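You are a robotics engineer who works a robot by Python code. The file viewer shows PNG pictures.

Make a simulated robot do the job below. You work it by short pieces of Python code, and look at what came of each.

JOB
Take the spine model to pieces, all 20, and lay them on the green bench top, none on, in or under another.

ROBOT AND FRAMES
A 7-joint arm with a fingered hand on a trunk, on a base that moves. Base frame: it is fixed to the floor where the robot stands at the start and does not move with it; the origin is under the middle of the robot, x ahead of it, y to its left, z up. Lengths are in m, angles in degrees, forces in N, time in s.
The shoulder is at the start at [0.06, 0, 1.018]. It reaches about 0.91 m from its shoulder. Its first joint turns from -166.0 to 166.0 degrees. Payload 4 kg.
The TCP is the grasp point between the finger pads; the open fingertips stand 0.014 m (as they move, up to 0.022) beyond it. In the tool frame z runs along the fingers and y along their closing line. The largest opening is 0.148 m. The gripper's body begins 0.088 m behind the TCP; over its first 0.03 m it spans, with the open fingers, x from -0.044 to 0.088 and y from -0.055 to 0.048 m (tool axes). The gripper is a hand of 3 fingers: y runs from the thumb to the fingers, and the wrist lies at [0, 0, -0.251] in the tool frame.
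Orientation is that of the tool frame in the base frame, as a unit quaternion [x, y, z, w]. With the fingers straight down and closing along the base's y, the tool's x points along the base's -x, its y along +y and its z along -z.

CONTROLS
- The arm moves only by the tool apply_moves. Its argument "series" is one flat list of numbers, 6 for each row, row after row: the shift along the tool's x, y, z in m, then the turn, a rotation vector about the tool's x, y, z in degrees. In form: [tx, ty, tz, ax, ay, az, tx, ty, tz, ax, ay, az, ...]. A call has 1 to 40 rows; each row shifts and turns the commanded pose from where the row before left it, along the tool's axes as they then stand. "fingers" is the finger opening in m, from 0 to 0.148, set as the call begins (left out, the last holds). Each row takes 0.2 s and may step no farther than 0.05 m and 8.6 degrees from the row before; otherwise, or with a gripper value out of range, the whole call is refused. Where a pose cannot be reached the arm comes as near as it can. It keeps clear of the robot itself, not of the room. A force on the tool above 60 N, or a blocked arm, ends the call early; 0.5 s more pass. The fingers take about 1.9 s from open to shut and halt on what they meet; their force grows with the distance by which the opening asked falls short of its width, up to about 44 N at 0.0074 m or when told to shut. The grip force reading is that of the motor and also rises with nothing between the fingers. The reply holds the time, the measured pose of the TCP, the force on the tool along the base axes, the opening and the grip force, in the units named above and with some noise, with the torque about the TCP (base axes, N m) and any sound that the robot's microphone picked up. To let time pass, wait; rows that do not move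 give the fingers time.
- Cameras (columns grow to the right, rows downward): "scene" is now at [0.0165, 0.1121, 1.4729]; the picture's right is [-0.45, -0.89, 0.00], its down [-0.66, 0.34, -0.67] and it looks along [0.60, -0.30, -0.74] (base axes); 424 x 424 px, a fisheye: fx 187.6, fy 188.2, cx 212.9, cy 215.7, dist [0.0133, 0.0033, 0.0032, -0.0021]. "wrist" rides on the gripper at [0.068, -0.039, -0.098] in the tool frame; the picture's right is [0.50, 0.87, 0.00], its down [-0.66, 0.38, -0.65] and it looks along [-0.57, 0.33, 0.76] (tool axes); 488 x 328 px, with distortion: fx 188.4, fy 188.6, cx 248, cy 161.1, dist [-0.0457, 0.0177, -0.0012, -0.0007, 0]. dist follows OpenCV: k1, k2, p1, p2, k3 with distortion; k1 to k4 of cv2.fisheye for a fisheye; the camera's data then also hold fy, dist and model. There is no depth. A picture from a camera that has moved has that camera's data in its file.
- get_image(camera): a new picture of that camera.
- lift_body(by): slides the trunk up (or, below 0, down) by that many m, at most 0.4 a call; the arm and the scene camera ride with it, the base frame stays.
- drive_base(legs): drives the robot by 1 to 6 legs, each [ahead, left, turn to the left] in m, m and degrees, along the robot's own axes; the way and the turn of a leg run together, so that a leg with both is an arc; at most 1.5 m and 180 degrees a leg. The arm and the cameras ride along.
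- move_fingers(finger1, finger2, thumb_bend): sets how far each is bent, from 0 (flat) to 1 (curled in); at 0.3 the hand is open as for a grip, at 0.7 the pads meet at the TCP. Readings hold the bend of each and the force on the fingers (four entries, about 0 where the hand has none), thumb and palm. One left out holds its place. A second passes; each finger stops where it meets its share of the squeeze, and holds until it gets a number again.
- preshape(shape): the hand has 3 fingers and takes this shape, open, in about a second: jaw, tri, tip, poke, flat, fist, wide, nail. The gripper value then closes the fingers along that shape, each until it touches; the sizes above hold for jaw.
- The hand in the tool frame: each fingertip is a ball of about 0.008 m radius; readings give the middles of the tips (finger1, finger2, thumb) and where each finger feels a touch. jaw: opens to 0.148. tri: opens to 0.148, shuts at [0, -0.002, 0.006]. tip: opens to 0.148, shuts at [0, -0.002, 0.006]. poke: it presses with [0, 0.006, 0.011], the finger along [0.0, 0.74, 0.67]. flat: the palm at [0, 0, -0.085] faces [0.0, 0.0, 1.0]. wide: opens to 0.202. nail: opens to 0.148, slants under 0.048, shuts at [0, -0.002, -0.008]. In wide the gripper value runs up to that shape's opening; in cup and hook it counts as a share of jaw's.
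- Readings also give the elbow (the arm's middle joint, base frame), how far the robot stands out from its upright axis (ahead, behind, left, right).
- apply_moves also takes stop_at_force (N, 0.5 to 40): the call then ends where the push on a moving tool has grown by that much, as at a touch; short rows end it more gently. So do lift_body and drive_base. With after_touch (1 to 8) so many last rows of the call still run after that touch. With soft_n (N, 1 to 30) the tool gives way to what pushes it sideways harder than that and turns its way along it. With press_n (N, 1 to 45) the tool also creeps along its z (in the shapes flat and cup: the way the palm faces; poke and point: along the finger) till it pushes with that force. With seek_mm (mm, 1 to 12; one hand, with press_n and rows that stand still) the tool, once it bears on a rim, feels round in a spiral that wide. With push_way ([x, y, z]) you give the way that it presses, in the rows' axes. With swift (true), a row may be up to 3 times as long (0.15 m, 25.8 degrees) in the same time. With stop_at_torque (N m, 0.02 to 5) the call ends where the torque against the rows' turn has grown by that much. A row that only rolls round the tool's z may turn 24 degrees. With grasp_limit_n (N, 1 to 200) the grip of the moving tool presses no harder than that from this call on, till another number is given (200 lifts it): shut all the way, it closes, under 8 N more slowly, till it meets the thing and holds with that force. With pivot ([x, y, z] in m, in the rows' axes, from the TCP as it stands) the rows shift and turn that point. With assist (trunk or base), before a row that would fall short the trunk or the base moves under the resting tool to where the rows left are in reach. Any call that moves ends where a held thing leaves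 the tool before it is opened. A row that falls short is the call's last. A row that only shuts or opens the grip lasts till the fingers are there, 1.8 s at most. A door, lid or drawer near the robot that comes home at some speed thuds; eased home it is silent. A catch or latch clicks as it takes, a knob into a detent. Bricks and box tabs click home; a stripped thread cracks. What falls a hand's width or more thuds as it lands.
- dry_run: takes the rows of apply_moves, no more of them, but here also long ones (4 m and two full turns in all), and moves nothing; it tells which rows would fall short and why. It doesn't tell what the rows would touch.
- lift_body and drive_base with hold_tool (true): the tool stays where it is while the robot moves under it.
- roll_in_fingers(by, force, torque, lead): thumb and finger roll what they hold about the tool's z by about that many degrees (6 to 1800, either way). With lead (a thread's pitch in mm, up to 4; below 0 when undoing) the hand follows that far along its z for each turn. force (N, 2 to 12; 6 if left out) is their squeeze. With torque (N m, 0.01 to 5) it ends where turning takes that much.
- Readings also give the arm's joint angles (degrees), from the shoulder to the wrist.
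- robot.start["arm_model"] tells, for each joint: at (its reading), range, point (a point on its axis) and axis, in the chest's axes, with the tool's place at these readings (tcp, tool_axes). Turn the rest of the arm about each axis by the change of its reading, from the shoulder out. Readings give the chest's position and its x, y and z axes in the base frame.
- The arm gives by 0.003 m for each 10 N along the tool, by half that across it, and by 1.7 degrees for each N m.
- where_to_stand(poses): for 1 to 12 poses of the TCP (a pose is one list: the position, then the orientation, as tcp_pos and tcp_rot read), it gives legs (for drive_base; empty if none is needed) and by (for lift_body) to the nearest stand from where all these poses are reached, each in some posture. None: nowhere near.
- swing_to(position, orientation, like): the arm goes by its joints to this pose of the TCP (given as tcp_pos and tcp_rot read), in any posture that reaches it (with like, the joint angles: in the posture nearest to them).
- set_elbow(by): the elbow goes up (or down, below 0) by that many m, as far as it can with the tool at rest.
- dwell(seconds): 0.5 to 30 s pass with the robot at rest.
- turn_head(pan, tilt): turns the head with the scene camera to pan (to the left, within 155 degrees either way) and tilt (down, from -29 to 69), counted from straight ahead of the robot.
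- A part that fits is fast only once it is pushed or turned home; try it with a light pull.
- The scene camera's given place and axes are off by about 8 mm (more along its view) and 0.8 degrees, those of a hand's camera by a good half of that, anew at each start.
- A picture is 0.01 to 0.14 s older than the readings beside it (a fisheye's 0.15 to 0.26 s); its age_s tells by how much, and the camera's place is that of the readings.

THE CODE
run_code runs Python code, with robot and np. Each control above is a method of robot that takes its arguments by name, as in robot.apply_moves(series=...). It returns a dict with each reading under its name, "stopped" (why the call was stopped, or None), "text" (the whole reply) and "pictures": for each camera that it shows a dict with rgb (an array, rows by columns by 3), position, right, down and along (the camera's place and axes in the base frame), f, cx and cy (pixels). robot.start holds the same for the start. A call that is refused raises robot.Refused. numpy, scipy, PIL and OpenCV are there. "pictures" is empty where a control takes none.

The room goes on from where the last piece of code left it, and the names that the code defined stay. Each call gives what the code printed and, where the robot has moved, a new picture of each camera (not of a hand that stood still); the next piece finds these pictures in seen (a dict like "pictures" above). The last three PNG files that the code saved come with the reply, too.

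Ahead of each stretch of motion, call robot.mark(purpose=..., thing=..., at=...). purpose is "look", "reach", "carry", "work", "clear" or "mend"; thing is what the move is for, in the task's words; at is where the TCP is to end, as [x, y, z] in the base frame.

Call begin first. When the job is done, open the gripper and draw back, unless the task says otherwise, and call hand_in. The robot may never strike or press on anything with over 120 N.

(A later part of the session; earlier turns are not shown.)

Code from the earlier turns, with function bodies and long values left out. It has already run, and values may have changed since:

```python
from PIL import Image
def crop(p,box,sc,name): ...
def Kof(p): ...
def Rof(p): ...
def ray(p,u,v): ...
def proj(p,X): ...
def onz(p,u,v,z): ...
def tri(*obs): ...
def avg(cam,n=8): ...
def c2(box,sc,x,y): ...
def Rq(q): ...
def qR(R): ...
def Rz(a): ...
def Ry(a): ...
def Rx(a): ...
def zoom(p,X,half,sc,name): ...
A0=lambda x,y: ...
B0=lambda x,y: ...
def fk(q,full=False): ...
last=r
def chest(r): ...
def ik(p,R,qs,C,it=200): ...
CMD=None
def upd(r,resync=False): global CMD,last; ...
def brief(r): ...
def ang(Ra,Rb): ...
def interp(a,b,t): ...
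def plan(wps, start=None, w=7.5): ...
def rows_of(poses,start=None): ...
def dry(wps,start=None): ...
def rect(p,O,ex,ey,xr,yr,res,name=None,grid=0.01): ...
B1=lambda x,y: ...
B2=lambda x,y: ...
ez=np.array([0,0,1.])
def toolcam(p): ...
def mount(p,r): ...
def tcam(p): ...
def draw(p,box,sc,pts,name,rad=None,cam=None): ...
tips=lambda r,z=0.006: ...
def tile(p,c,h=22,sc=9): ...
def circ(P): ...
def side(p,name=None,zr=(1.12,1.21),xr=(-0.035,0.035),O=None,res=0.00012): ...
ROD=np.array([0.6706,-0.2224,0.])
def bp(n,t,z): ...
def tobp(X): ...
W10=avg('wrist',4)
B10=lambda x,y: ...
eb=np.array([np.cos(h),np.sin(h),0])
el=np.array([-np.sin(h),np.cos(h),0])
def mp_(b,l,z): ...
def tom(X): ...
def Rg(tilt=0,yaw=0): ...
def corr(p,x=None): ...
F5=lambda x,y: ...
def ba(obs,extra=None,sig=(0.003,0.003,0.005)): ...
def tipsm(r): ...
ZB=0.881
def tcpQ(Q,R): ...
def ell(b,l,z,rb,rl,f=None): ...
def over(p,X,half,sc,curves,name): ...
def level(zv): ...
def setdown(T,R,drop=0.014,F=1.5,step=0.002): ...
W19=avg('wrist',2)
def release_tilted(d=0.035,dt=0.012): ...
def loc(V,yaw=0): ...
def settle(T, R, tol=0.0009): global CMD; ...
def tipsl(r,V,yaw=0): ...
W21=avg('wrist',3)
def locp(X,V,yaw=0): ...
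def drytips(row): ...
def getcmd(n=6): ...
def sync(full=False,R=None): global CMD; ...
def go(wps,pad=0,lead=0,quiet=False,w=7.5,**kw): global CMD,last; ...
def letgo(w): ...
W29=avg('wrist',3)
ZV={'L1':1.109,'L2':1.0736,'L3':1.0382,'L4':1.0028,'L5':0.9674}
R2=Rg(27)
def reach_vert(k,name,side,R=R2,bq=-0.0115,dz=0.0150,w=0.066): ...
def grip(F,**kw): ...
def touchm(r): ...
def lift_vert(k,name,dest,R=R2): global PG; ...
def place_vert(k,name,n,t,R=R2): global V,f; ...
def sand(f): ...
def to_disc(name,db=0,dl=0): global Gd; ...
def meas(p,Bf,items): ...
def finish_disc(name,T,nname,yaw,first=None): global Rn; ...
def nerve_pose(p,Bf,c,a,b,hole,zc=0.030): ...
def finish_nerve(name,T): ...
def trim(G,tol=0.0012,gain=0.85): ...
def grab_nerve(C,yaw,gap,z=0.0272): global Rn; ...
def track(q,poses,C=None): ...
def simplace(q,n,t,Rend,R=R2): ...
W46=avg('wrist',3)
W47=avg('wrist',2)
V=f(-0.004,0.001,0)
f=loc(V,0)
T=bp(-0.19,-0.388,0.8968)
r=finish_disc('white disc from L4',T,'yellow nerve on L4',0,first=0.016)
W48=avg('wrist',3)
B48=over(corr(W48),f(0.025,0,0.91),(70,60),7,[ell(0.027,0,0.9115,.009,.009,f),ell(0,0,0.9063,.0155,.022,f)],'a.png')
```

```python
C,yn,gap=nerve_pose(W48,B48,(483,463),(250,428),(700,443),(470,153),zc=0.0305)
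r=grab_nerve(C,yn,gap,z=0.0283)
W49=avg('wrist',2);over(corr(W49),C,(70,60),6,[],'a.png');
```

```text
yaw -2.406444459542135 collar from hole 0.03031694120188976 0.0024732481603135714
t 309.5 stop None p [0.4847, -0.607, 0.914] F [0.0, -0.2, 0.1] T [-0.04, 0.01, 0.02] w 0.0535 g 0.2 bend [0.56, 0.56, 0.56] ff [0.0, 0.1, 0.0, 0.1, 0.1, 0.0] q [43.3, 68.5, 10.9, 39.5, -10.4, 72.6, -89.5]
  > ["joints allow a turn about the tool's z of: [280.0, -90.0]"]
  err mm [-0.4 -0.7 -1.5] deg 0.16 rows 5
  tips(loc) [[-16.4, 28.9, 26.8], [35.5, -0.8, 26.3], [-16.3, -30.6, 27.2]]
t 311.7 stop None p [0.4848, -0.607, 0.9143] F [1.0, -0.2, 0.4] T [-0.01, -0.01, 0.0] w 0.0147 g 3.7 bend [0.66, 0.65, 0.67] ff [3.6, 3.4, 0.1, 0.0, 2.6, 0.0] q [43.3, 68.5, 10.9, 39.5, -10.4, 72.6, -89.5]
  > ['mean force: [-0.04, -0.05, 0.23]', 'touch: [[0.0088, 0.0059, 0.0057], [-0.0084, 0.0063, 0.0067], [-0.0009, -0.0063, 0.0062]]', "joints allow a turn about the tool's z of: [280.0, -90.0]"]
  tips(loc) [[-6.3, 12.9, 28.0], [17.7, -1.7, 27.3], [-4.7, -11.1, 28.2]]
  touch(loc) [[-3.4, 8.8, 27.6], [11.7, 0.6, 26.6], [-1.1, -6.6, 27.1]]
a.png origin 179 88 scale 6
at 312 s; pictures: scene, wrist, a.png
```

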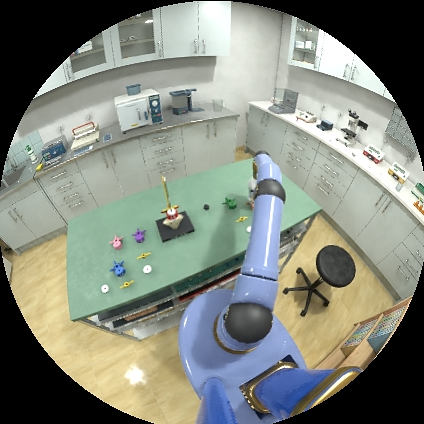

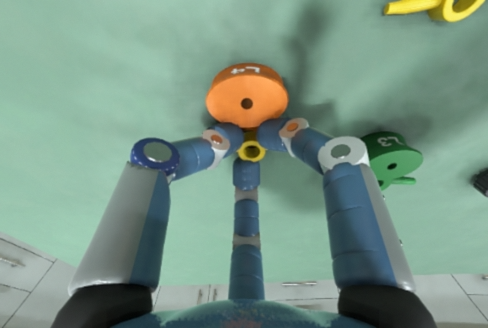

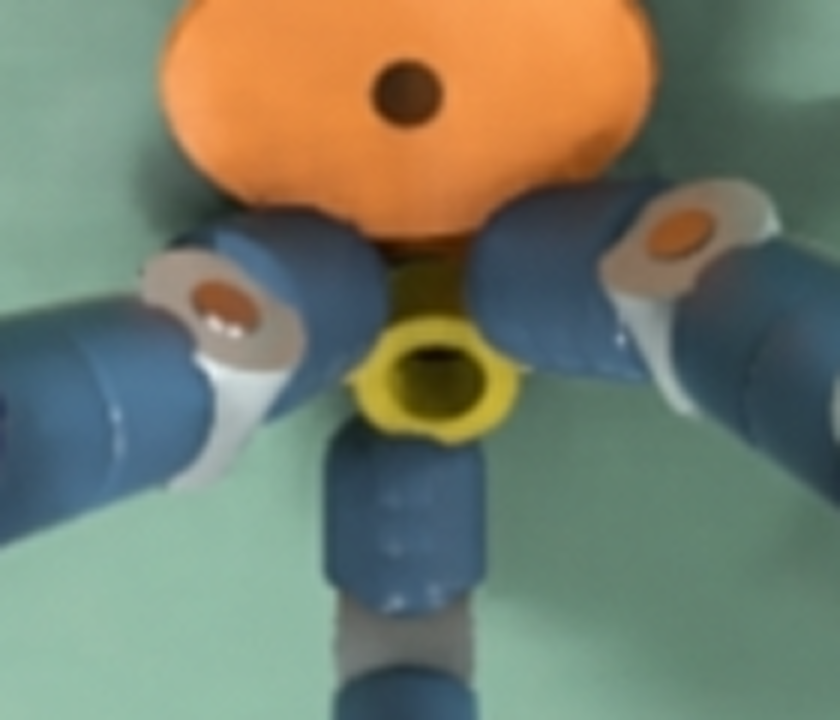

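```python
r=finish_nerve('yellow nerve from L4',bp(-0.16,-0.478,0.8968));brief(r)
Cc=chest(last)
G=tcpQ(mp_(-0.0100,-0.0005,ZV['L5']+0.0148),R2);p0=CMD[0].copy()
for nm,wp in [('std',[(p0+[0,0,0.045],CMD[1],0.03,0.02),(G-0.085*eb-0.06*el+0.03*ez,Rg(25),0.048,0.05),(G-0.05*eb+0.022*ez,R2,0.035,0.022),(G,R2,0.016)]),
  ('high',[(p0+[0,0,0.06],CMD[1],0.03,0.03),(G-0.08*eb-0.07*el+0.06*ez,Rg(15),0.048,0.05),(G-0.04*eb+0.035*ez,R2,0.03,0.022),(G,R2,0.016)])]:
    o=track(last['joint angles'],plan(wp,w=8.2));print(nm);print(o.round(0))
```

```text
t 314.2 stop None p [0.3483, -0.6128, 0.897] F [0.1, 0.1, 0.1] T [0.02, 0.02, -0.01] w 0.0158 g 3.0 bend [0.66, 0.65, 0.67] ff [2.9, 3.0, 0.1, 0.0, 1.7, 0.0] q [57.6, 57.9, 11.8, 64.9, -11.4, 58.2, -105.3]
  > ['touch: [[0.0081, 0.0058, 0.0048], [-0.0094, 0.0075, 0.0042], [-0.0007, -0.0052, 0.0055]]', "joints allow a turn about the tool's z of: [310.0, -80.0]"]
  err mm [-1.6 -1.5  0.2] deg 0.33 rows 11
  tips(loc) [[-99.8, -52.3, 9.6], [-73.2, -64.8, 10.2], [-96.0, -77.0, 10.8]]
  touch(loc) [[-95.6, -57.5, 11.2], [-79.1, -63.5, 11.9], [-92.4, -71.2, 10.5]]
t 315.8 stop None p [0.3483, -0.613, 0.8968] F [-0.6, 0.4, 0.3] T [-0.01, 0.0, -0.01] w 0.0467 g 0.1 bend [0.58, 0.58, 0.57] ff [0.1, 0.0, 0.1, 0.0, 0.0, 0.0] q [57.6, 57.9, 11.8, 65.0, -11.4, 58.1, -105.3]
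  > ['mean force: [0.1, 0.05, 0.17]', "joints allow a turn about the tool's z of: [310.0, -80.0]"]
std
[[  57.   56.   12.   65.  -11.   60. -105.    0.]
 [  57.   52.   12.   68.  -10.   61. -103.    0.]
 [  56.   46.   13.   79.   -7.   55.  -95.    0.]
 [  55.   40.   13.   89.   -4.   50.  -88.    0.]
 [  53.   34.   14.   97.    0.   45.  -80.    0.]
 [  50.   29.   14.  105.    4.   39.  -73.    0.]
 [  47.   24.   15.  113.    7.   34.  -64.    0.]
 [  43.   19.   15.  119.   10.   29.  -55.    0.]
 [  36.   15.   15.  124.   12.   24.  -44.    0.]
 [  27.   12.   12.  128.   10.   20.  -28.    0.]
 [  15.   10.    8.  130.    2.   16.   -8.    0.]
 [   3.   11.    2.  129.   -7.   15.    9.    0.]
 [  -4.   14.   -2.  126.  -12.   14.   18.    0.]
 [  -6.   17.   -3.  122.  -13.   14.   20.    0.]
 [  -6.   20.   -2.  120.  -12.   14.   20.    0.]
 [  -5.   22.   -2.  117.  -12.   14.   19.    0.]
 [  -5.   24.   -1.  116.  -12.   14.   19.    0.]]
high
[[  57.   56.   12.   65.  -11.   60. -105.    0.]
 [  57.   53.   12.   65.  -11.   63. -105.    0.]
 [  56.   47.   12.   73.   -9.   60.  -98.    0.]
 [  54.   41.   12.   82.   -6.   56.  -89.    0.]
 [  51.   36.   12.   91.   -3.   52.  -80.    0.]
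 [  48.   30.   12.   98.   -1.   48.  -71.    0.]
 [  44.   26.   11.  104.    1.   45.  -61.    0.]
 [  39.   21.   11.  109.    3.   42.  -51.    0.]
 [  33.   17.   11.  113.    3.   40.  -38.    0.]
 [  27.   14.   10.  116.    2.   38.  -25.    0.]
 [  20.   12.   10.  118.   -0.   36.  -10.    0.]
 [  14.   11.   10.  120.   -4.   32.    2.    0.]
 [   9.   12.   10.  121.   -8.   26.   11.    0.]
 [   4.   14.    7.  122.  -14.   20.   20.    0.]
 [   0.   17.    5.  121.  -18.   17.   24.    0.]
 [  -0.   20.    4.  119.  -19.   16.   25.    0.]
 [  -1.   22.    3.  117.  -19.   15.   25.    0.]
 [  -1.   24.    3.  116.  -19.   15.   25.    0.]]
at 316 s; pictures: scene, wrist
```

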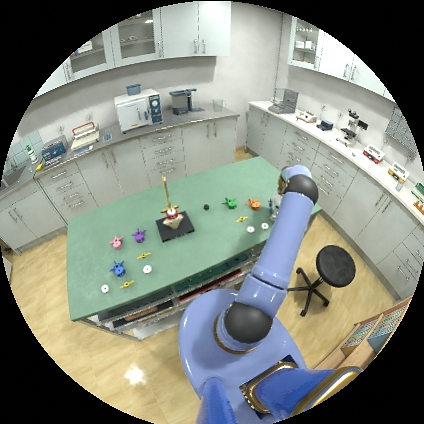

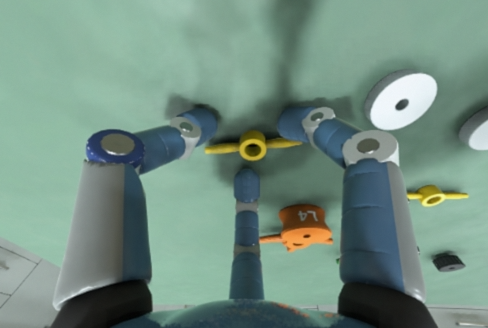

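```python
G=reach_vert('L5','red vertebra L5',-1,bq=-0.0103,dz=0.0150,w=0.072)
W50=avg('wrist',3);B50=over(corr(W50),mp_(0.01,0,ZV['L5']+0.015),(95,95),5,level(ZV['L5']-0.001),'a.png')
```

```text
17 every row is in reach
fingertips at the last pose, as now bent (base frame): [[0.684, -0.2, 0.989], [0.661, -0.249, 0.989], [0.635, -0.207, 0.968]]
t 319.8 stop None p [0.6575, -0.2186, 0.9854] F [0.7, -0.4, 0.2] T [0.0, 0.02, 0.03] w 0.0717 g 0.0 bend [0.5, 0.51, 0.51] ff [0.1, 0.0, 0.0, 0.1, 0.0, 0.1] q [-5.6, 23.5, -2.9, 116.0, -9.8, 14.0, 16.4]
  > ["joints allow a turn about the tool's z of: [220.0, -240.0]"]
  err mm [-1.1 -1.4 -2.3] deg 0.23 rows 18
  tips(m) [[9.0, 36.2, 990.3], [9.1, -40.4, 990.3], [-49.3, -2.9, 960.2]]
a.png origin 176 51 scale 5
at 320 s; pictures: scene, wrist, a.png
```

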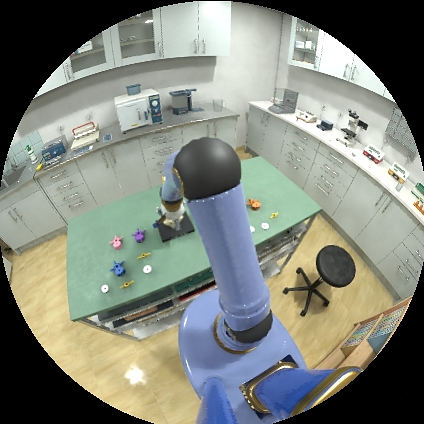

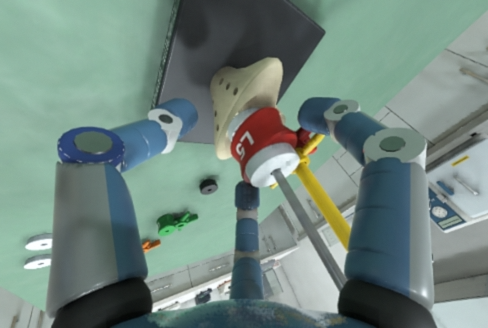

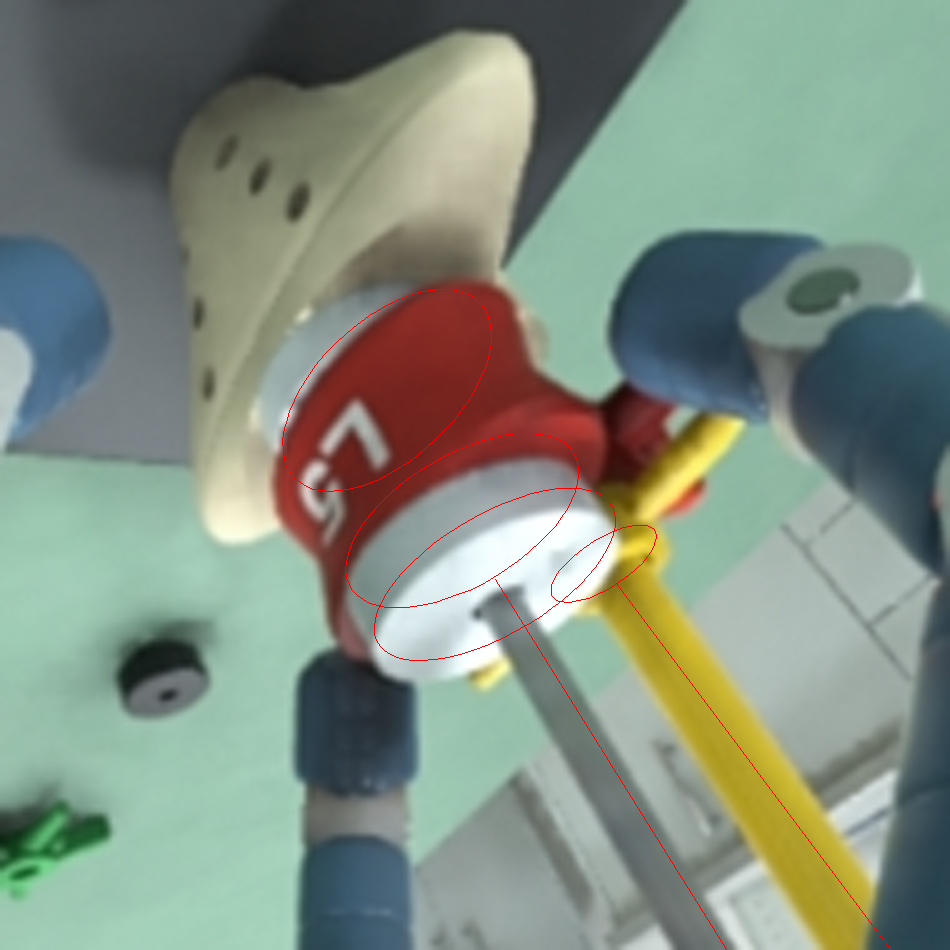

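```python
ZV['L5']=0.968
r=go([(CMD[0]+0.0026*ez,R2,0.005)]);tipsm(r)
assert 0.9872<r['tcp_pos'][2]<0.9905
r=lift_vert('L5','red vertebra L5 with its disc and nerve',bp(-0.065,-0.19,0.902))
W51=avg('wrist',3);zoom(corr(W51),CMD[0]+0.015*eb,(110,130),4,'a.png');
```

```text
t 320.5 stop None p [0.6578, -0.2188, 0.9879] F [-0.2, 0.2, -0.9] T [-0.01, 0.02, 0.02] w 0.0717 g 0.0 bend [0.5, 0.51, 0.51] ff [0.0, 0.0, 0.1, 0.0, 0.0, 0.0] q [-5.5, 23.4, -2.7, 115.8, -9.7, 14.4, 16.2]
  > ["joints allow a turn about the tool's z of: [220.0, -240.0]"]
  err mm [-0.8 -1.6 -2.4] deg 0.23 rows 1
  tips(m) [[9.4, 36.2, 992.8], [9.4, -40.4, 992.8], [-49.0, -3.0, 962.7]]
t 323.8 stop None p [0.6576, -0.2187, 0.9879] F [0.2, 0.1, 0.1] T [0.0, 0.02, 0.03] w 0.035 g 4.5 bend [0.54, 0.57, 0.66] ff [4.9, 5.0, 0.0, 0.1, 3.4, 0.0] q [-5.5, 23.4, -2.7, 115.8, -9.7, 14.4, 16.2]
  > ['mean force: [-0.49, 0.0, -0.4]', 'touch: [[0.0277, 0.0175, 0.0047], [-0.0232, 0.0141, 0.0051], [0.001, -0.0084, 0.0081]]', "joints allow a turn about the tool's z of: [220.0, -240.0]"]
  tips(m) [[5.6, 30.7, 991.7], [4.4, -31.2, 989.3], [-21.8, -1.7, 976.9]]
  touch(m) [[4.4, 25.5, 991.5], [1.6, -25.4, 989.8], [-17.2, -1.3, 976.9]]
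t 334.1 stop None p [0.6593, -0.2174, 1.219] F [1.0, 0.6, -0.4] T [0.01, 0.02, -0.02] w 0.0331 g 7.5 bend [0.54, 0.57, 0.66] ff [8.1, 7.5, 0.0, 0.0, 2.6, 0.1] q [-2.8, 7.9, 0.5, 92.6, -4.5, 52.8, 9.4]
  > ['touch: [[0.0268, 0.0149, 0.0054], [-0.023, 0.0151, 0.0052], [0.0014, -0.0075, 0.0084]]', "joints allow a turn about the tool's z of: [160.0, -180.0]"]
  err mm [ 0.7 -0.2 -1.3] deg 0.23 rows 47
  tips(m) [[6.1, 31.2, 1220.8], [3.8, -28.7, 1220.9], [-21.9, -0.6, 1208.9]]
  touch(m) [[3.3, 26.5, 1220.8], [3.5, -23.3, 1221.2], [-15.3, 1.0, 1208.1]]
a.png origin 154 24 scale 4
at 334 s; pictures: scene, wrist, a.png
```

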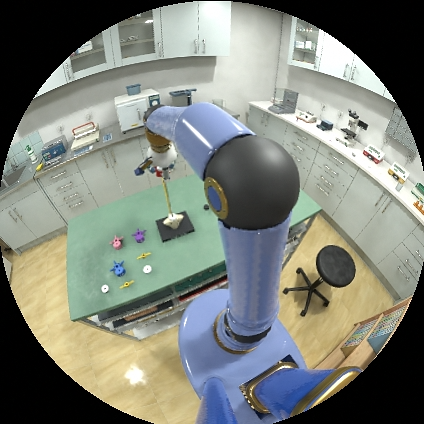

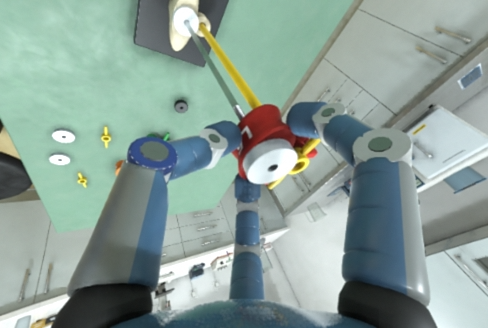

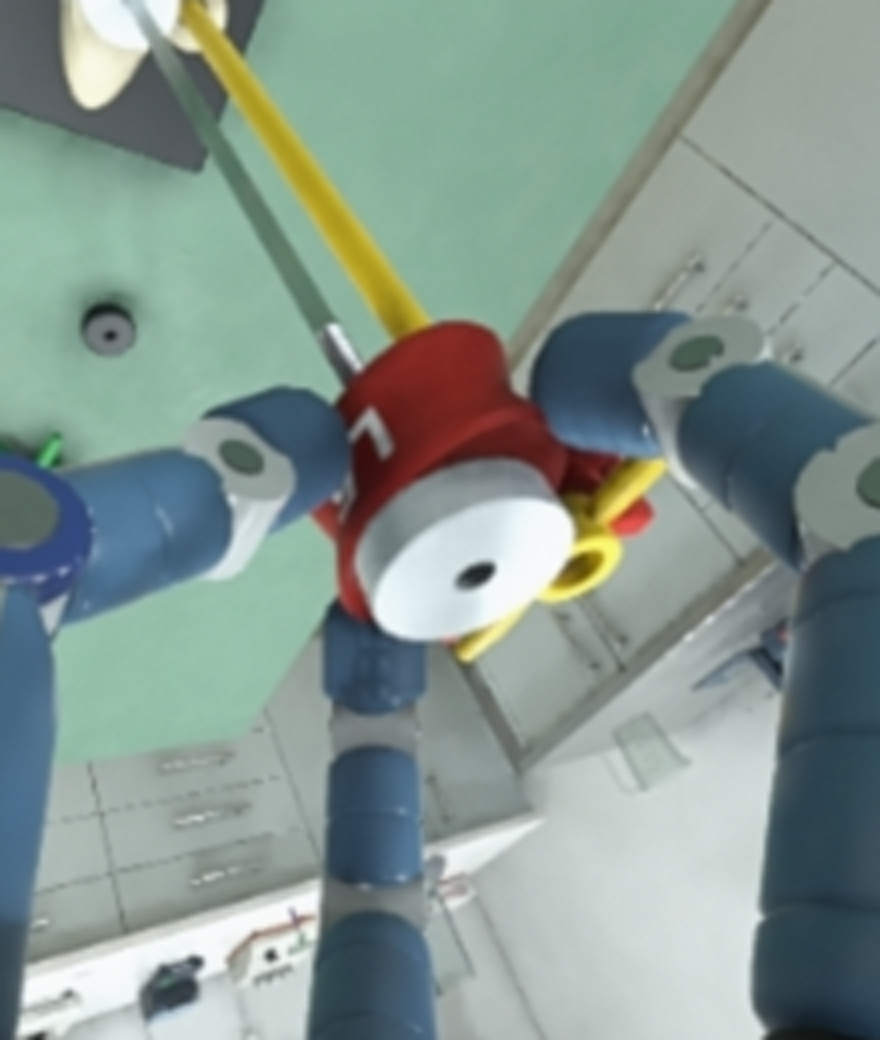

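```python
Cc=chest(last);q=last['joint angles']
for dz in [-0.12,-0.16]:
    C2=Cc.copy();C2[2,3]+=dz
    P1=bp(-0.065,-0.19,1.19);o1=track(q,plan([(P1,R2,0.03)]))
    o2=track(o1[-1,:7],plan([(bp(-0.065,-0.19,0.902),R2,0.03)],start=(P1+dz*ez,R2)),C2)
    print(dz,o2[-1].round(1),np.abs(o2[:,5]).min())
    for P,R in [(bp(-0.035,-0.19,0.915),Rg()),(mp_(-0.015,0,0.965),Rg(27)),(mp_(-0.015,0,1.22),Rg(27)),(mp_(-0.0,0,0.94),Rg(35)),(mp_(-0.0,0,1.26),Rg(35)),(bp(-0.16,0,0.9),Rg(0))]:
        qq,e=ik(P,R,o2[-1,:7],C2);print('   ',tom(P).round(3),qq.round(0),round(e,4))
```

```text
-0.12 [ 21.6  17.7  -4.1 117.3  29.3  22.1 -46.    0. ] 22.10902675729493
    [-0.02  -0.192  0.915] [  9.  35. -16.  81.  10.  64. -22.] 0.0
    [-0.015 -0.     0.965] [-18.  14. -16. 110.   1.  30.   6.] 0.0001
    [-0.015 -0.     1.22 ] [-8. 10. -5. 69. -2. 75.  7.] 0.0
    [0.   0.   0.94] [-24.  16. -23. 116.   8.  14.   1.] 0.0
    [0.   0.   1.26] [-6.  9. -3. 66. -4. 70.  8.] 0.0
    [-0.16  -0.013  0.9  ] [-13.  13. -12. 120.   3.  48.   3.] 0.0001
-0.16 [ 19.   13.8  -7.1 114.6  23.9  28.3 -40.    0. ] 28.34593381608921
    [-0.02  -0.192  0.915] [ 11.  33. -13.  78.   8.  70. -20.] 0.0
    [-0.015 -0.     0.965] [-11.  11.  -8. 106.  -3.  36.   9.] 0.0
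    [-0.015 -0.     1.22 ] [-5. 13. -2. 56. -3. 83.  7.] 0.0
    [0.   0.   0.94] [-16.  12. -14. 113.  -4.  20.  11.] 0.0
    [0.   0.   1.26] [-4. 13. -0. 53. -5. 80.  7.] 0.0001
    [-0.16  -0.013  0.9  ] [ -7.   9.  -5. 116.   1.  55.   6.] 0.0
at 334 s; pictures: none, as the robot has not moved
```

```python
zc=PG[2]-ZV['L5']+ZB;T=bp(-0.068,-0.19,zc+0.009)
r=go([(bp(-0.068,-0.19,CMD[0][2]),R2,0.033)])
r=robot.lift_body(by=-0.14);last=r;brief(r);CMD=(CMD[0]-0.14*ez,CMD[1]);sync();print(CMD[0])
assert r['grasp_force']>2 and not r['stopped']
r=go([(T+0.05*ez,R2,0.04,0.02),(T,R2,0.022)])
r=setdown(T,R2,0.015);tipsm(r)
V=np.array(r['tcp_pos'])-(PG-mp_(0.0005,-0.0005,0));V[2]=0;f=loc(V)
robot.mark(purpose="clear",thing="red vertebra L5",at=list(CMD[0]))
r=release_tilted(0.035,0.010);brief(r);tipsl(r,V)
W52=avg('wrist',3);B52=over(corr(W52),f(0.01,0,0.91),(70,60),7,sand(f),'a.png')
```

```text
t 336.0 stop None p [0.5411, -0.3769, 1.2201] F [0.1, -1.0, -0.3] T [-0.01, 0.02, -0.01] w 0.0329 g 7.1 bend [0.54, 0.57, 0.66] ff [7.5, 7.0, 0.0, 0.0, 2.6, 0.0] q [15.9, 5.2, -10.3, 95.9, 13.0, 54.3, -27.1]
  > ['touch: [[0.0271, 0.0159, 0.0051], [-0.023, 0.0151, 0.0061], [0.0004, -0.0071, 0.0084]]', "joints allow a turn about the tool's z of: [200.0, -140.0]"]
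  err mm [ 2.1 -1.5 -0.2] deg 0.23 rows 7
t 338.3 stop None p [0.5408, -0.3765, 1.0809] F [-0.5, 0.1, -0.4] T [0.01, -0.02, 0.02] w 0.0326 g 6.7 bend [0.54, 0.57, 0.67] ff [7.7, 7.1, 0.0, 0.0, 2.4, 0.0] q [17.0, 5.1, -9.0, 96.0, 12.7, 54.2, -26.7]
  > ['touch: [[0.0272, 0.0162, 0.004], [-0.0233, 0.0148, 0.0061], [0.0009, -0.0064, 0.0078]]']
[ 0.5411 -0.3763  1.0797]
t 340.1 stop None p [0.54, -0.3748, 0.9099] F [-0.2, 0.4, -0.9] T [0.01, 0.04, 0.02] w 0.0323 g 7.4 bend [0.54, 0.57, 0.67] ff [7.7, 7.1, 0.0, 0.0, 2.3, 0.0] q [20.5, 14.6, -5.5, 116.0, 24.9, 26.2, -41.6]
  > ['touch: [[0.0276, 0.017, 0.0052], [-0.023, 0.0151, 0.0054], [0.0012, -0.0069, 0.0081]]', "joints allow a turn about the tool's z of: [250.0, -210.0]"]
  err mm [1.  0.6 0. ] deg 0.23 rows 7
t 342.2 stop stopped in row 8: the force on the tool changed by as much as was asked; the commanded pose now lies on the row's line, as far along as the tool got p [0.5397, -0.3757, 0.9007] F [-0.4, -0.7, -0.7] T [-0.02, 0.04, 0.0] w 0.0324 g 6.9 bend [0.54, 0.57, 0.67] ff [7.7, 7.3, 0.0, 0.0, 2.4, 0.0] q [21.0, 15.4, -4.9, 116.6, 25.9, 24.9, -42.6]
  > ['touch: [[0.0269, 0.0171, 0.005], [-0.0233, 0.0148, 0.0058], [0.0017, -0.0068, 0.0082]]', "joints allow a turn about the tool's z of: [250.0, -210.0]", "stopped in row 8: the force on the tool changed by as much as was asked; the commanded pose now lies on the row's line, as far along as the tool got"]
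  err mm [ 0.2 -0.4  0.5] deg 0.23 rows 9
  tips(m) [[-32.5, -162.8, 903.8], [-36.0, -223.1, 902.6], [-61.5, -195.0, 890.6]]
  touch(m) [[-34.7, -167.8, 903.9], [-36.3, -218.0, 902.3], [-54.5, -193.1, 890.3]]
t 343.0 stop None p [0.5397, -0.3757, 0.9009] F [-0.4, -0.8, 0.0] T [-0.01, 0.0, 0.01] w 0.0393 g 0.0 bend [0.5, 0.53, 0.65] ff [0.1, 0.1, 0.0, 0.1, 0.0, 0.0] q [21.1, 15.4, -4.9, 116.6, 26.0, 24.9, -42.7]
  > ['mean force: [-0.43, 0.21, -0.27]']
  tips(loc) [[10.0, 37.8, 25.1], [7.1, -35.8, 23.9], [-25.5, -2.1, 8.5]]
a.png origin 211 102 scale 7
at 343 s; pictures: scene, wrist, a.png
```

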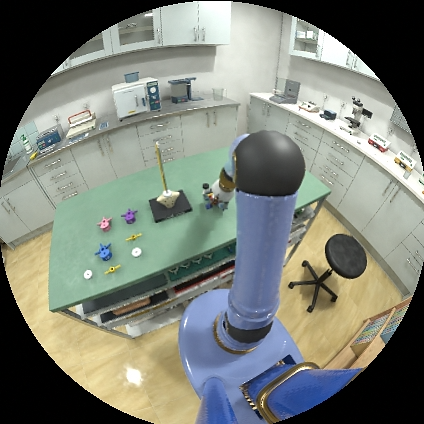

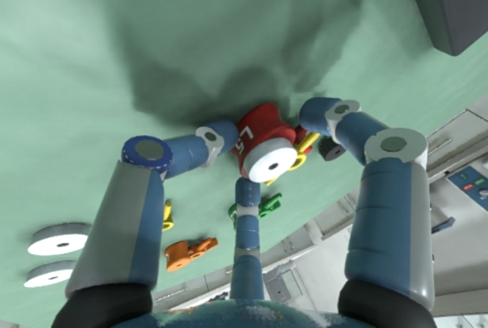

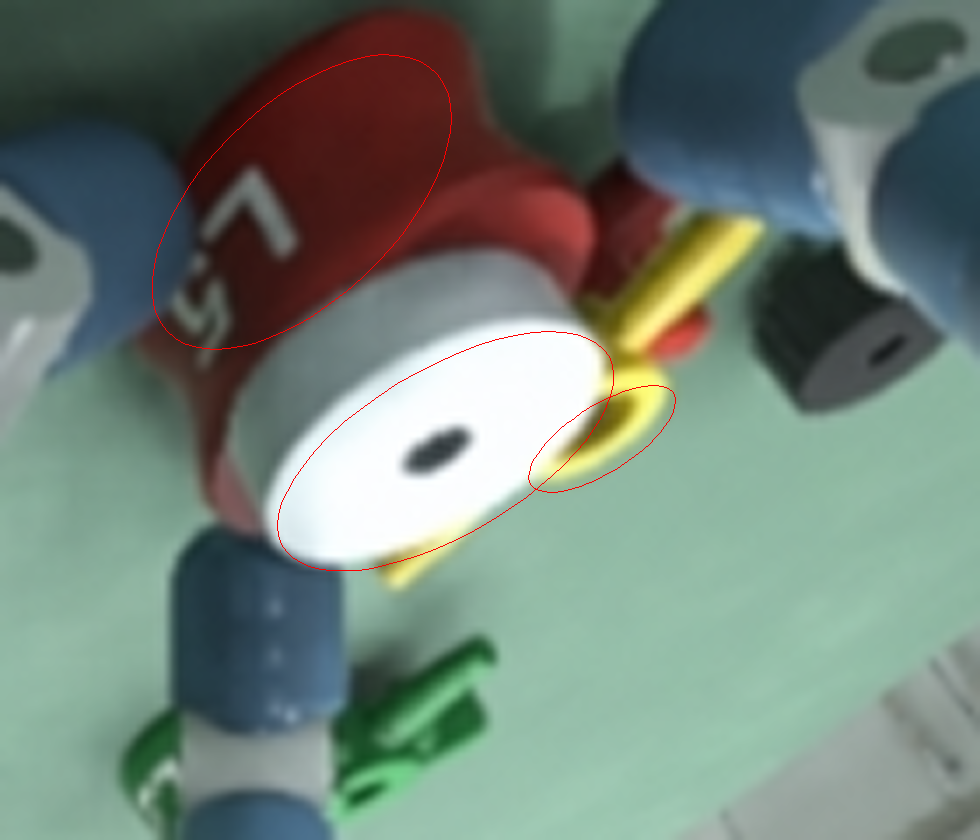

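```python
r=to_disc('white disc on L5',0.0012,0.0008)
assert max(r['finger forces'])<1.0 and abs(r['tcp_pos'][2]-0.9195)<0.0016
r=grip(4);tipsl(r,V)
W53=avg('wrist',2);B53=over(corr(W53),f(0.01,0,0.91),(70,60),6,sand(f),'a.png')
```

```text
t 344.6 stop None p [0.5482, -0.3758, 0.9193] F [-0.2, 0.4, 1.0] T [-0.01, 0.04, 0.05] w 0.0531 g 0.0 bend [0.56, 0.56, 0.55] ff [0.0, 0.0, 0.0, 0.0, 0.1, 0.0] q [11.1, 29.7, -12.7, 85.9, 6.6, 65.2, -20.9]
  > ["joints allow a turn about the tool's z of: [230.0, -200.0]"]
  err mm [-0.7  1.5 -0.2] deg 0.27 rows 7
  tips(loc) [[10.4, 31.1, 31.7], [11.3, -28.5, 32.3], [-40.4, 1.8, 32.3]]
t 346.1 stop None p [0.5482, -0.3759, 0.9191] F [0.2, 0.1, 0.1] T [-0.01, 0.0, 0.01] w 0.0335 g 4.5 bend [0.62, 0.62, 0.61] ff [3.5, 3.3, 0.0, 0.1, 3.1, 0.1] q [11.1, 29.7, -12.7, 86.0, 6.7, 65.0, -20.9]
  > ['mean force: [0.29, -0.11, 0.08]', 'touch: [[0.015, 0.0065, 0.0061], [-0.0159, 0.0078, 0.0058], [-0.0011, -0.0174, 0.005]]', "joints allow a turn about the tool's z of: [230.0, -200.0]"]
  tips(loc) [[4.6, 21.0, 31.8], [6.7, -18.2, 31.9], [-29.7, 2.0, 33.1]]
  touch(loc) [[0.4, 16.7, 31.9], [1.8, -14.2, 32.4], [-23.5, 0.6, 33.1]]
a.png origin 196 93 scale 6
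at 346 s; pictures: scene, wrist, a.png
```

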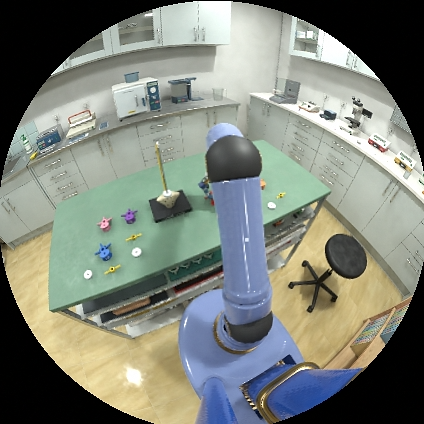

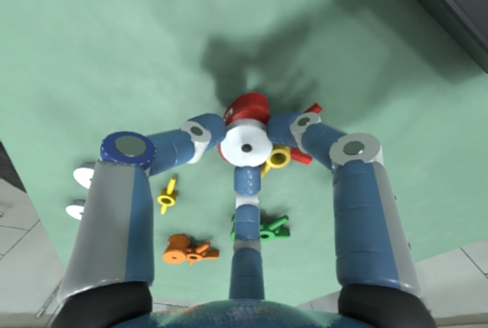

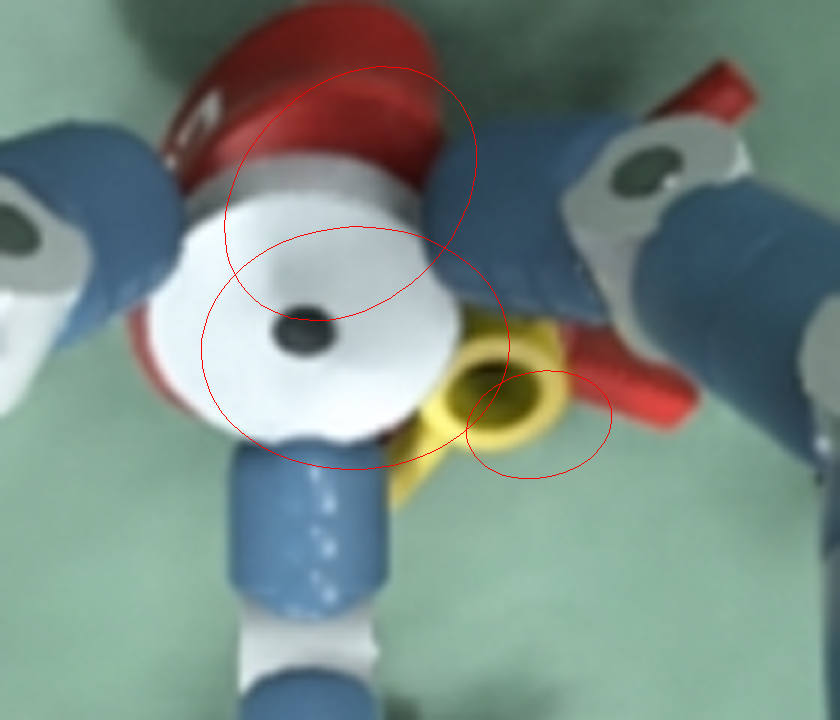

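```python
V=f(-0.0075,0.002,0);V[2]=0;f=loc(V,0)
T=bp(-0.19,-0.235,0.8966)
robot.mark(purpose="carry",thing="white disc from L5",at=list(T))
r=finish_disc('white disc from L5',T,'yellow nerve on L5',0,first=0.016);tipsl(r,V)
W54=avg('wrist',3);B54=over(corr(W54),f(0.025,0,0.91),(70,60),7,[ell(0.027,0,0.9115,.009,.009,f),ell(0,0,0.9063,.0165,.0245,f)],'a.png')
```

```text
t 348.8 stop None p [0.4076, -0.3755, 0.8964] F [0.0, 0.7, -0.8] T [-0.03, -0.02, -0.02] w 0.0326 g 4.2 bend [0.62, 0.62, 0.61] ff [3.8, 3.9, 0.1, 0.0, 3.7, 0.0] q [27.7, 15.9, -6.3, 111.2, 2.0, 53.0, -90.6]
  > ['touch: [[0.0154, 0.0078, 0.0069], [-0.0156, 0.008, 0.0057], [-0.0014, -0.0174, 0.0061]]', "joints allow a turn about the tool's z of: [310.0, -90.0]"]
  err mm [-1.4 -1.8 -0.2] deg 0.17 rows 11
  tips(loc) [[-137.0, -41.5, 9.2], [-102.1, -59.4, 9.0], [-137.7, -80.7, 10.5]]
  touch(loc) [[-135.1, -46.0, 8.5], [-108.1, -61.3, 9.7], [-133.2, -76.2, 9.3]]
t 352.1 stop None p [0.5728, -0.3875, 0.9306] F [0.7, -0.3, 0.4] T [0.01, 0.03, -0.01] w 0.0474 g 0.0 bend [0.57, 0.57, 0.57] ff [0.1, 0.0, 0.0, 0.0, 0.1, 0.0] q [17.8, 33.2, -2.3, 77.3, 1.2, 69.5, -75.7]
  > ["joints allow a turn about the tool's z of: [280.0, -130.0]"]
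  err mm [-1.3  0.4  0.6] deg 0.17 rows 9
  tips(loc) [[13.1, 27.7, 43.5], [61.0, 0.5, 43.4], [13.1, -28.2, 43.7]]
a.png origin 178 69 scale 7
at 352 s; pictures: scene, wrist, a.png
```

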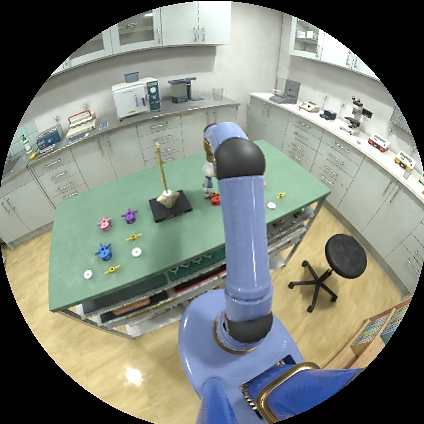

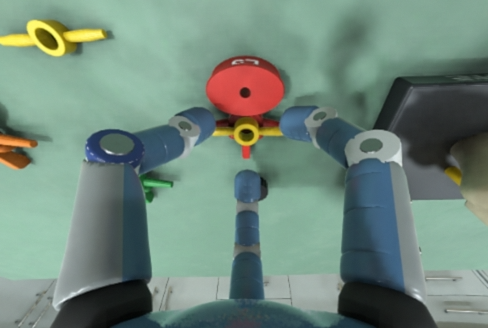

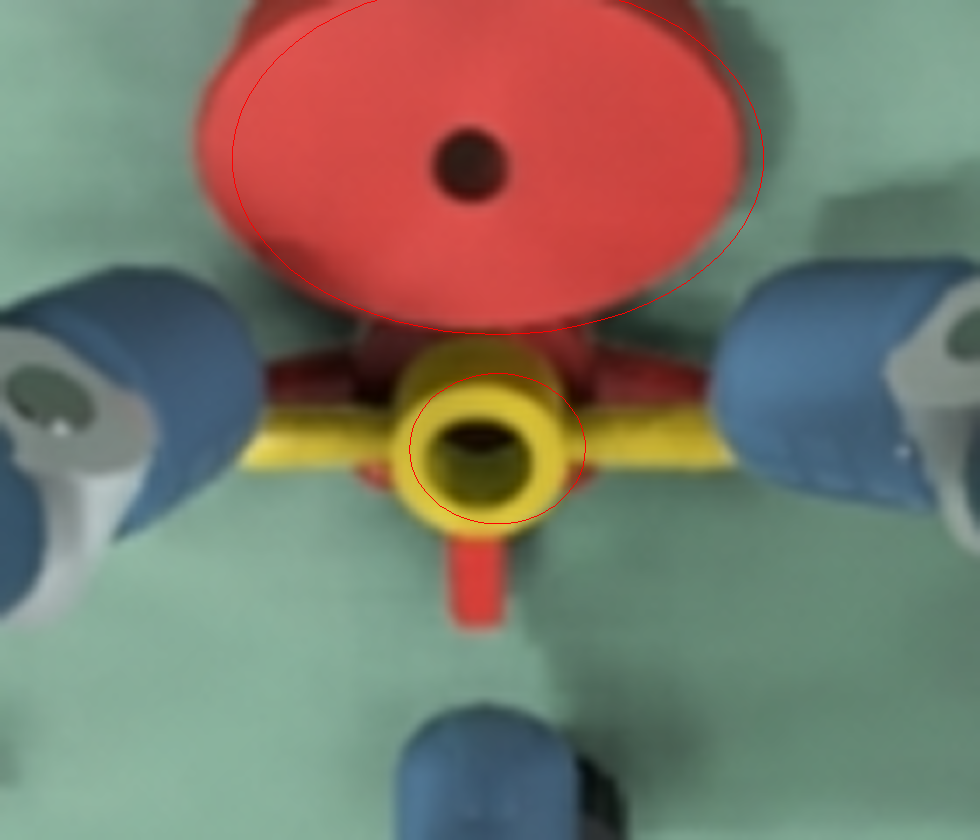

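```python
C,yn,gap=nerve_pose(W54,B54,(478,463),(270,440),(710,437),(470,165),zc=0.0305)
r=grab_nerve(C,yn,gap,z=0.0272)
W55=avg('wrist',2);over(corr(W55),C,(70,60),6,[],'a.png');
assert r['tcp_pos'][2]<0.9158 and 0.009<r['gripper_width']<0.018
r=finish_nerve('yellow nerve from L5',bp(-0.16,-0.145,0.8966));brief(r)
W56=avg('wrist',3);S56=avg('scene',4)
A56=zoom(S56,mp_(0,0,1.0),(45,60),9,'b.png')
```

```text
yaw 0.43176471220657253 collar from hole 0.02911095573606993 0.0003082855098860713
t 353.2 stop None p [0.5728, -0.3903, 0.9135] F [-0.8, 0.5, -0.8] T [0.03, -0.01, -0.04] w 0.0526 g 0.0 bend [0.56, 0.56, 0.56] ff [0.0, 0.1, 0.0, 0.0, 0.0, 0.0] q [18.1, 34.3, -2.1, 78.6, 1.2, 67.2, -76.3]
  > ["joints allow a turn about the tool's z of: [280.0, -130.0]"]
  err mm [-1.1 -0.2 -0.9] deg 0.06 rows 5
  tips(loc) [[-16.1, 29.0, 26.9], [36.1, -1.3, 25.6], [-16.3, -31.1, 26.7]]
t 355.4 stop None p [0.5731, -0.3904, 0.9144] F [-0.4, -0.2, 0.6] T [-0.04, 0.01, -0.03] w 0.0113 g 3.1 bend [0.66, 0.65, 0.67] ff [3.7, 4.7, 0.0, 0.0, 6.2, 0.0] q [18.0, 34.2, -2.1, 78.5, 1.2, 67.3, -76.3]
  > ['mean force: [-0.15, 0.11, 1.27]', 'touch: [[0.0106, 0.006, 0.009], [-0.0098, 0.0064, 0.0071], [-0.0001, -0.0109, 0.0086]]', "joints allow a turn about the tool's z of: [280.0, -130.0]"]
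  tips(loc) [[-5.4, 11.7, 27.9], [19.0, -0.6, 26.1], [-5.3, -13.0, 27.2]]
  touch(loc) [[-4.4, 9.9, 24.4], [13.5, -0.0, 26.3], [-3.6, -10.1, 24.8]]
a.png origin 179 87 scale 6
t 358.0 stop None p [0.4687, -0.2997, 0.8962] F [0.7, 0.8, 0.1] T [0.01, -0.04, 0.0] w 0.0113 g 3.6 bend [0.66, 0.65, 0.67] ff [2.7, 6.8, 0.0, 0.0, 4.8, 0.0] q [18.5, 14.0, -1.1, 113.9, 0.5, 52.2, -80.3]
  > ['touch: [[0.0069, 0.0061, 0.0065], [-0.01, 0.0061, 0.008], [-0.0005, -0.0086, 0.0072]]', "joints allow a turn about the tool's z of: [310.0, -100.0]"]
  err mm [-0.6  0.7 -0.4] deg 0.24 rows 11
  tips(loc) [[-112.3, 45.9, 8.7], [-86.9, 35.8, 7.8], [-109.1, 21.4, 9.0]]
  touch(loc) [[-106.7, 42.8, 8.7], [-91.5, 35.5, 7.2], [-106.3, 26.3, 8.0]]
t 359.3 stop None p [0.4687, -0.2998, 0.8962] F [0.0, 0.4, -0.4] T [-0.01, -0.02, -0.04] w 0.0475 g 0.1 bend [0.58, 0.57, 0.57] ff [0.1, 0.0, 0.1, 0.1, 0.0, 0.1] q [18.5, 14.0, -1.1, 113.9, 0.5, 52.1, -80.3]
  > ['mean force: [-0.23, 0.09, 0.36]', "joints allow a turn about the tool's z of: [310.0, -100.0]"]
b.png origin 123 127 scale 9
at 359 s; pictures: scene, wrist, a.png, b.png
```

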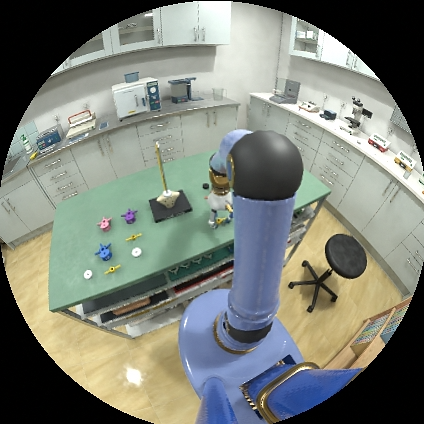

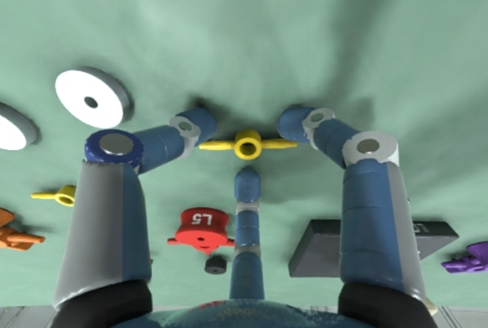

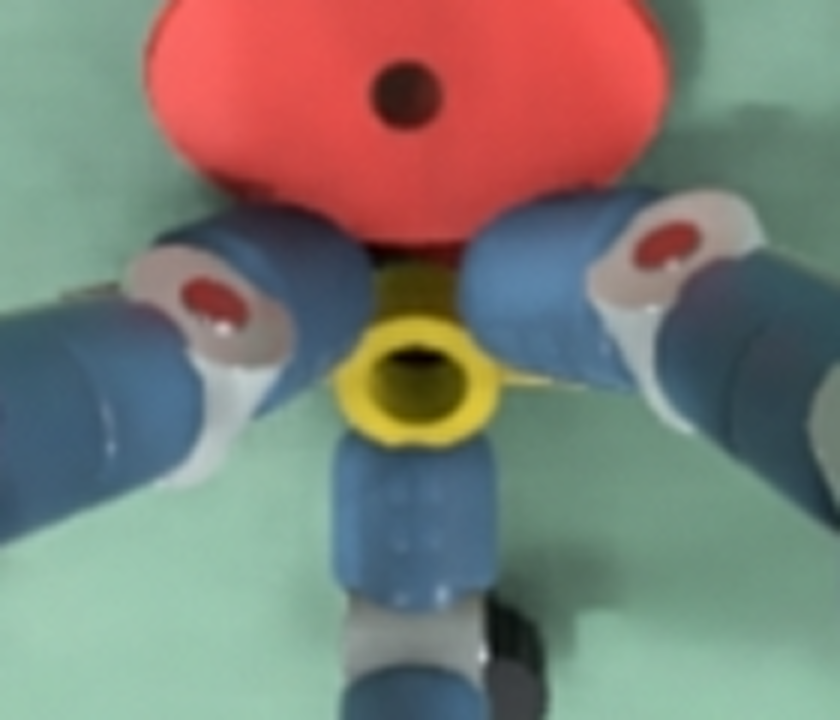

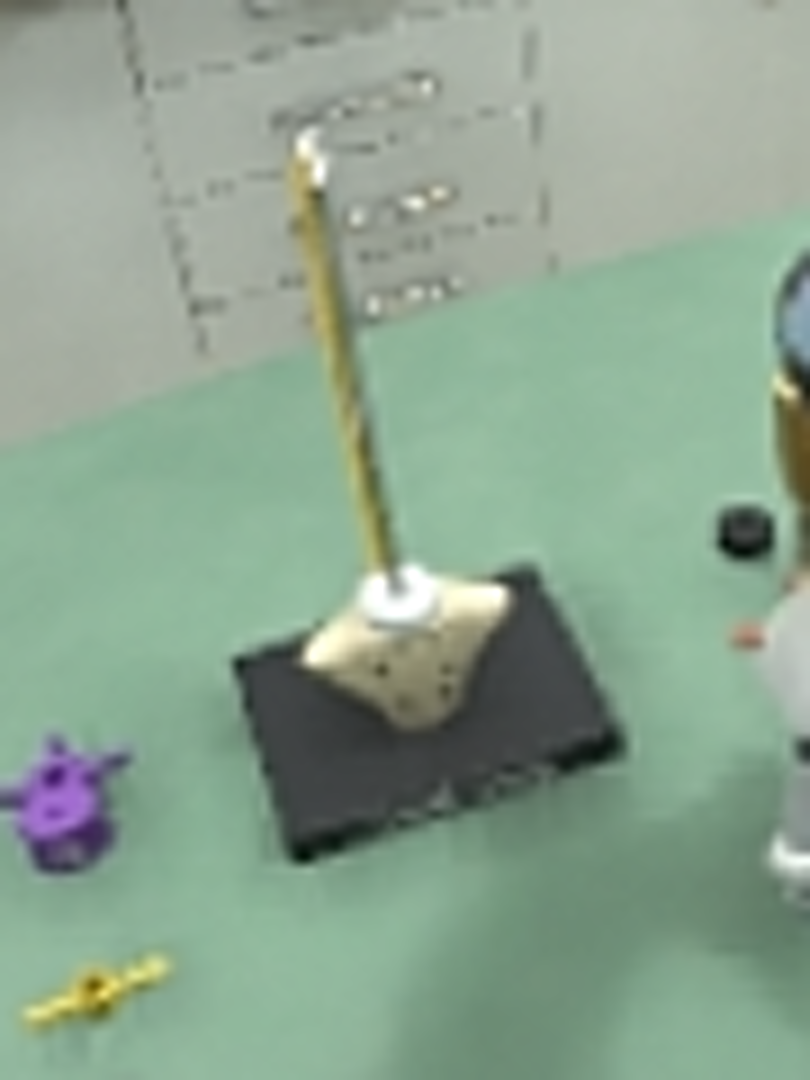

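```python
cord=[np.array([mp_(0.0265,0,z) for z in np.linspace(0.897,1.17,20)]),np.array([mp_(-0.0005,0,z) for z in np.linspace(0.96,1.189,20)])]
over(corr(W51),mp_(0.01,0,1.08),(70,70),7,cord,'a.png')
a=rect(corr(W50),mp_(0,0,0.947)*[1,1,0]+0.947*ez,eb,el,(-0.04,0.06),(-0.065,0.065),0.00018)
b=rect(corr(W51),ROD+0.947*ez,eb,el,(-0.04,0.06),(-0.065,0.065),0.00018)
Image.fromarray(np.hstack([a,b])).save('b.png')
a=rect(corr(W10),ROD,eb,ez,(-0.04,0.06),(0.88,0.98),0.0002)
b=rect(corr(W21),ROD,eb,ez,(-0.04,0.06),(0.88,0.98),0.0002)
c=rect(corr(W29),ROD,el,ez,(-0.065,0.065),(0.88,0.98),0.0002)
d=rect(corr(W19),ROD,eb,ez,(-0.04,0.09),(0.88,0.98),0.0002)
top=np.hstack([a,b]);bot=np.hstack([c,d]);top=np.pad(top,((0,0),(0,bot.shape[1]-top.shape[1]),(0,0)))
Image.fromarray(np.vstack([top,bot])).save('c.png')
```

```text
a.png origin 144 0 scale 7
at 359 s; pictures: a.png, b.png, c.png
```

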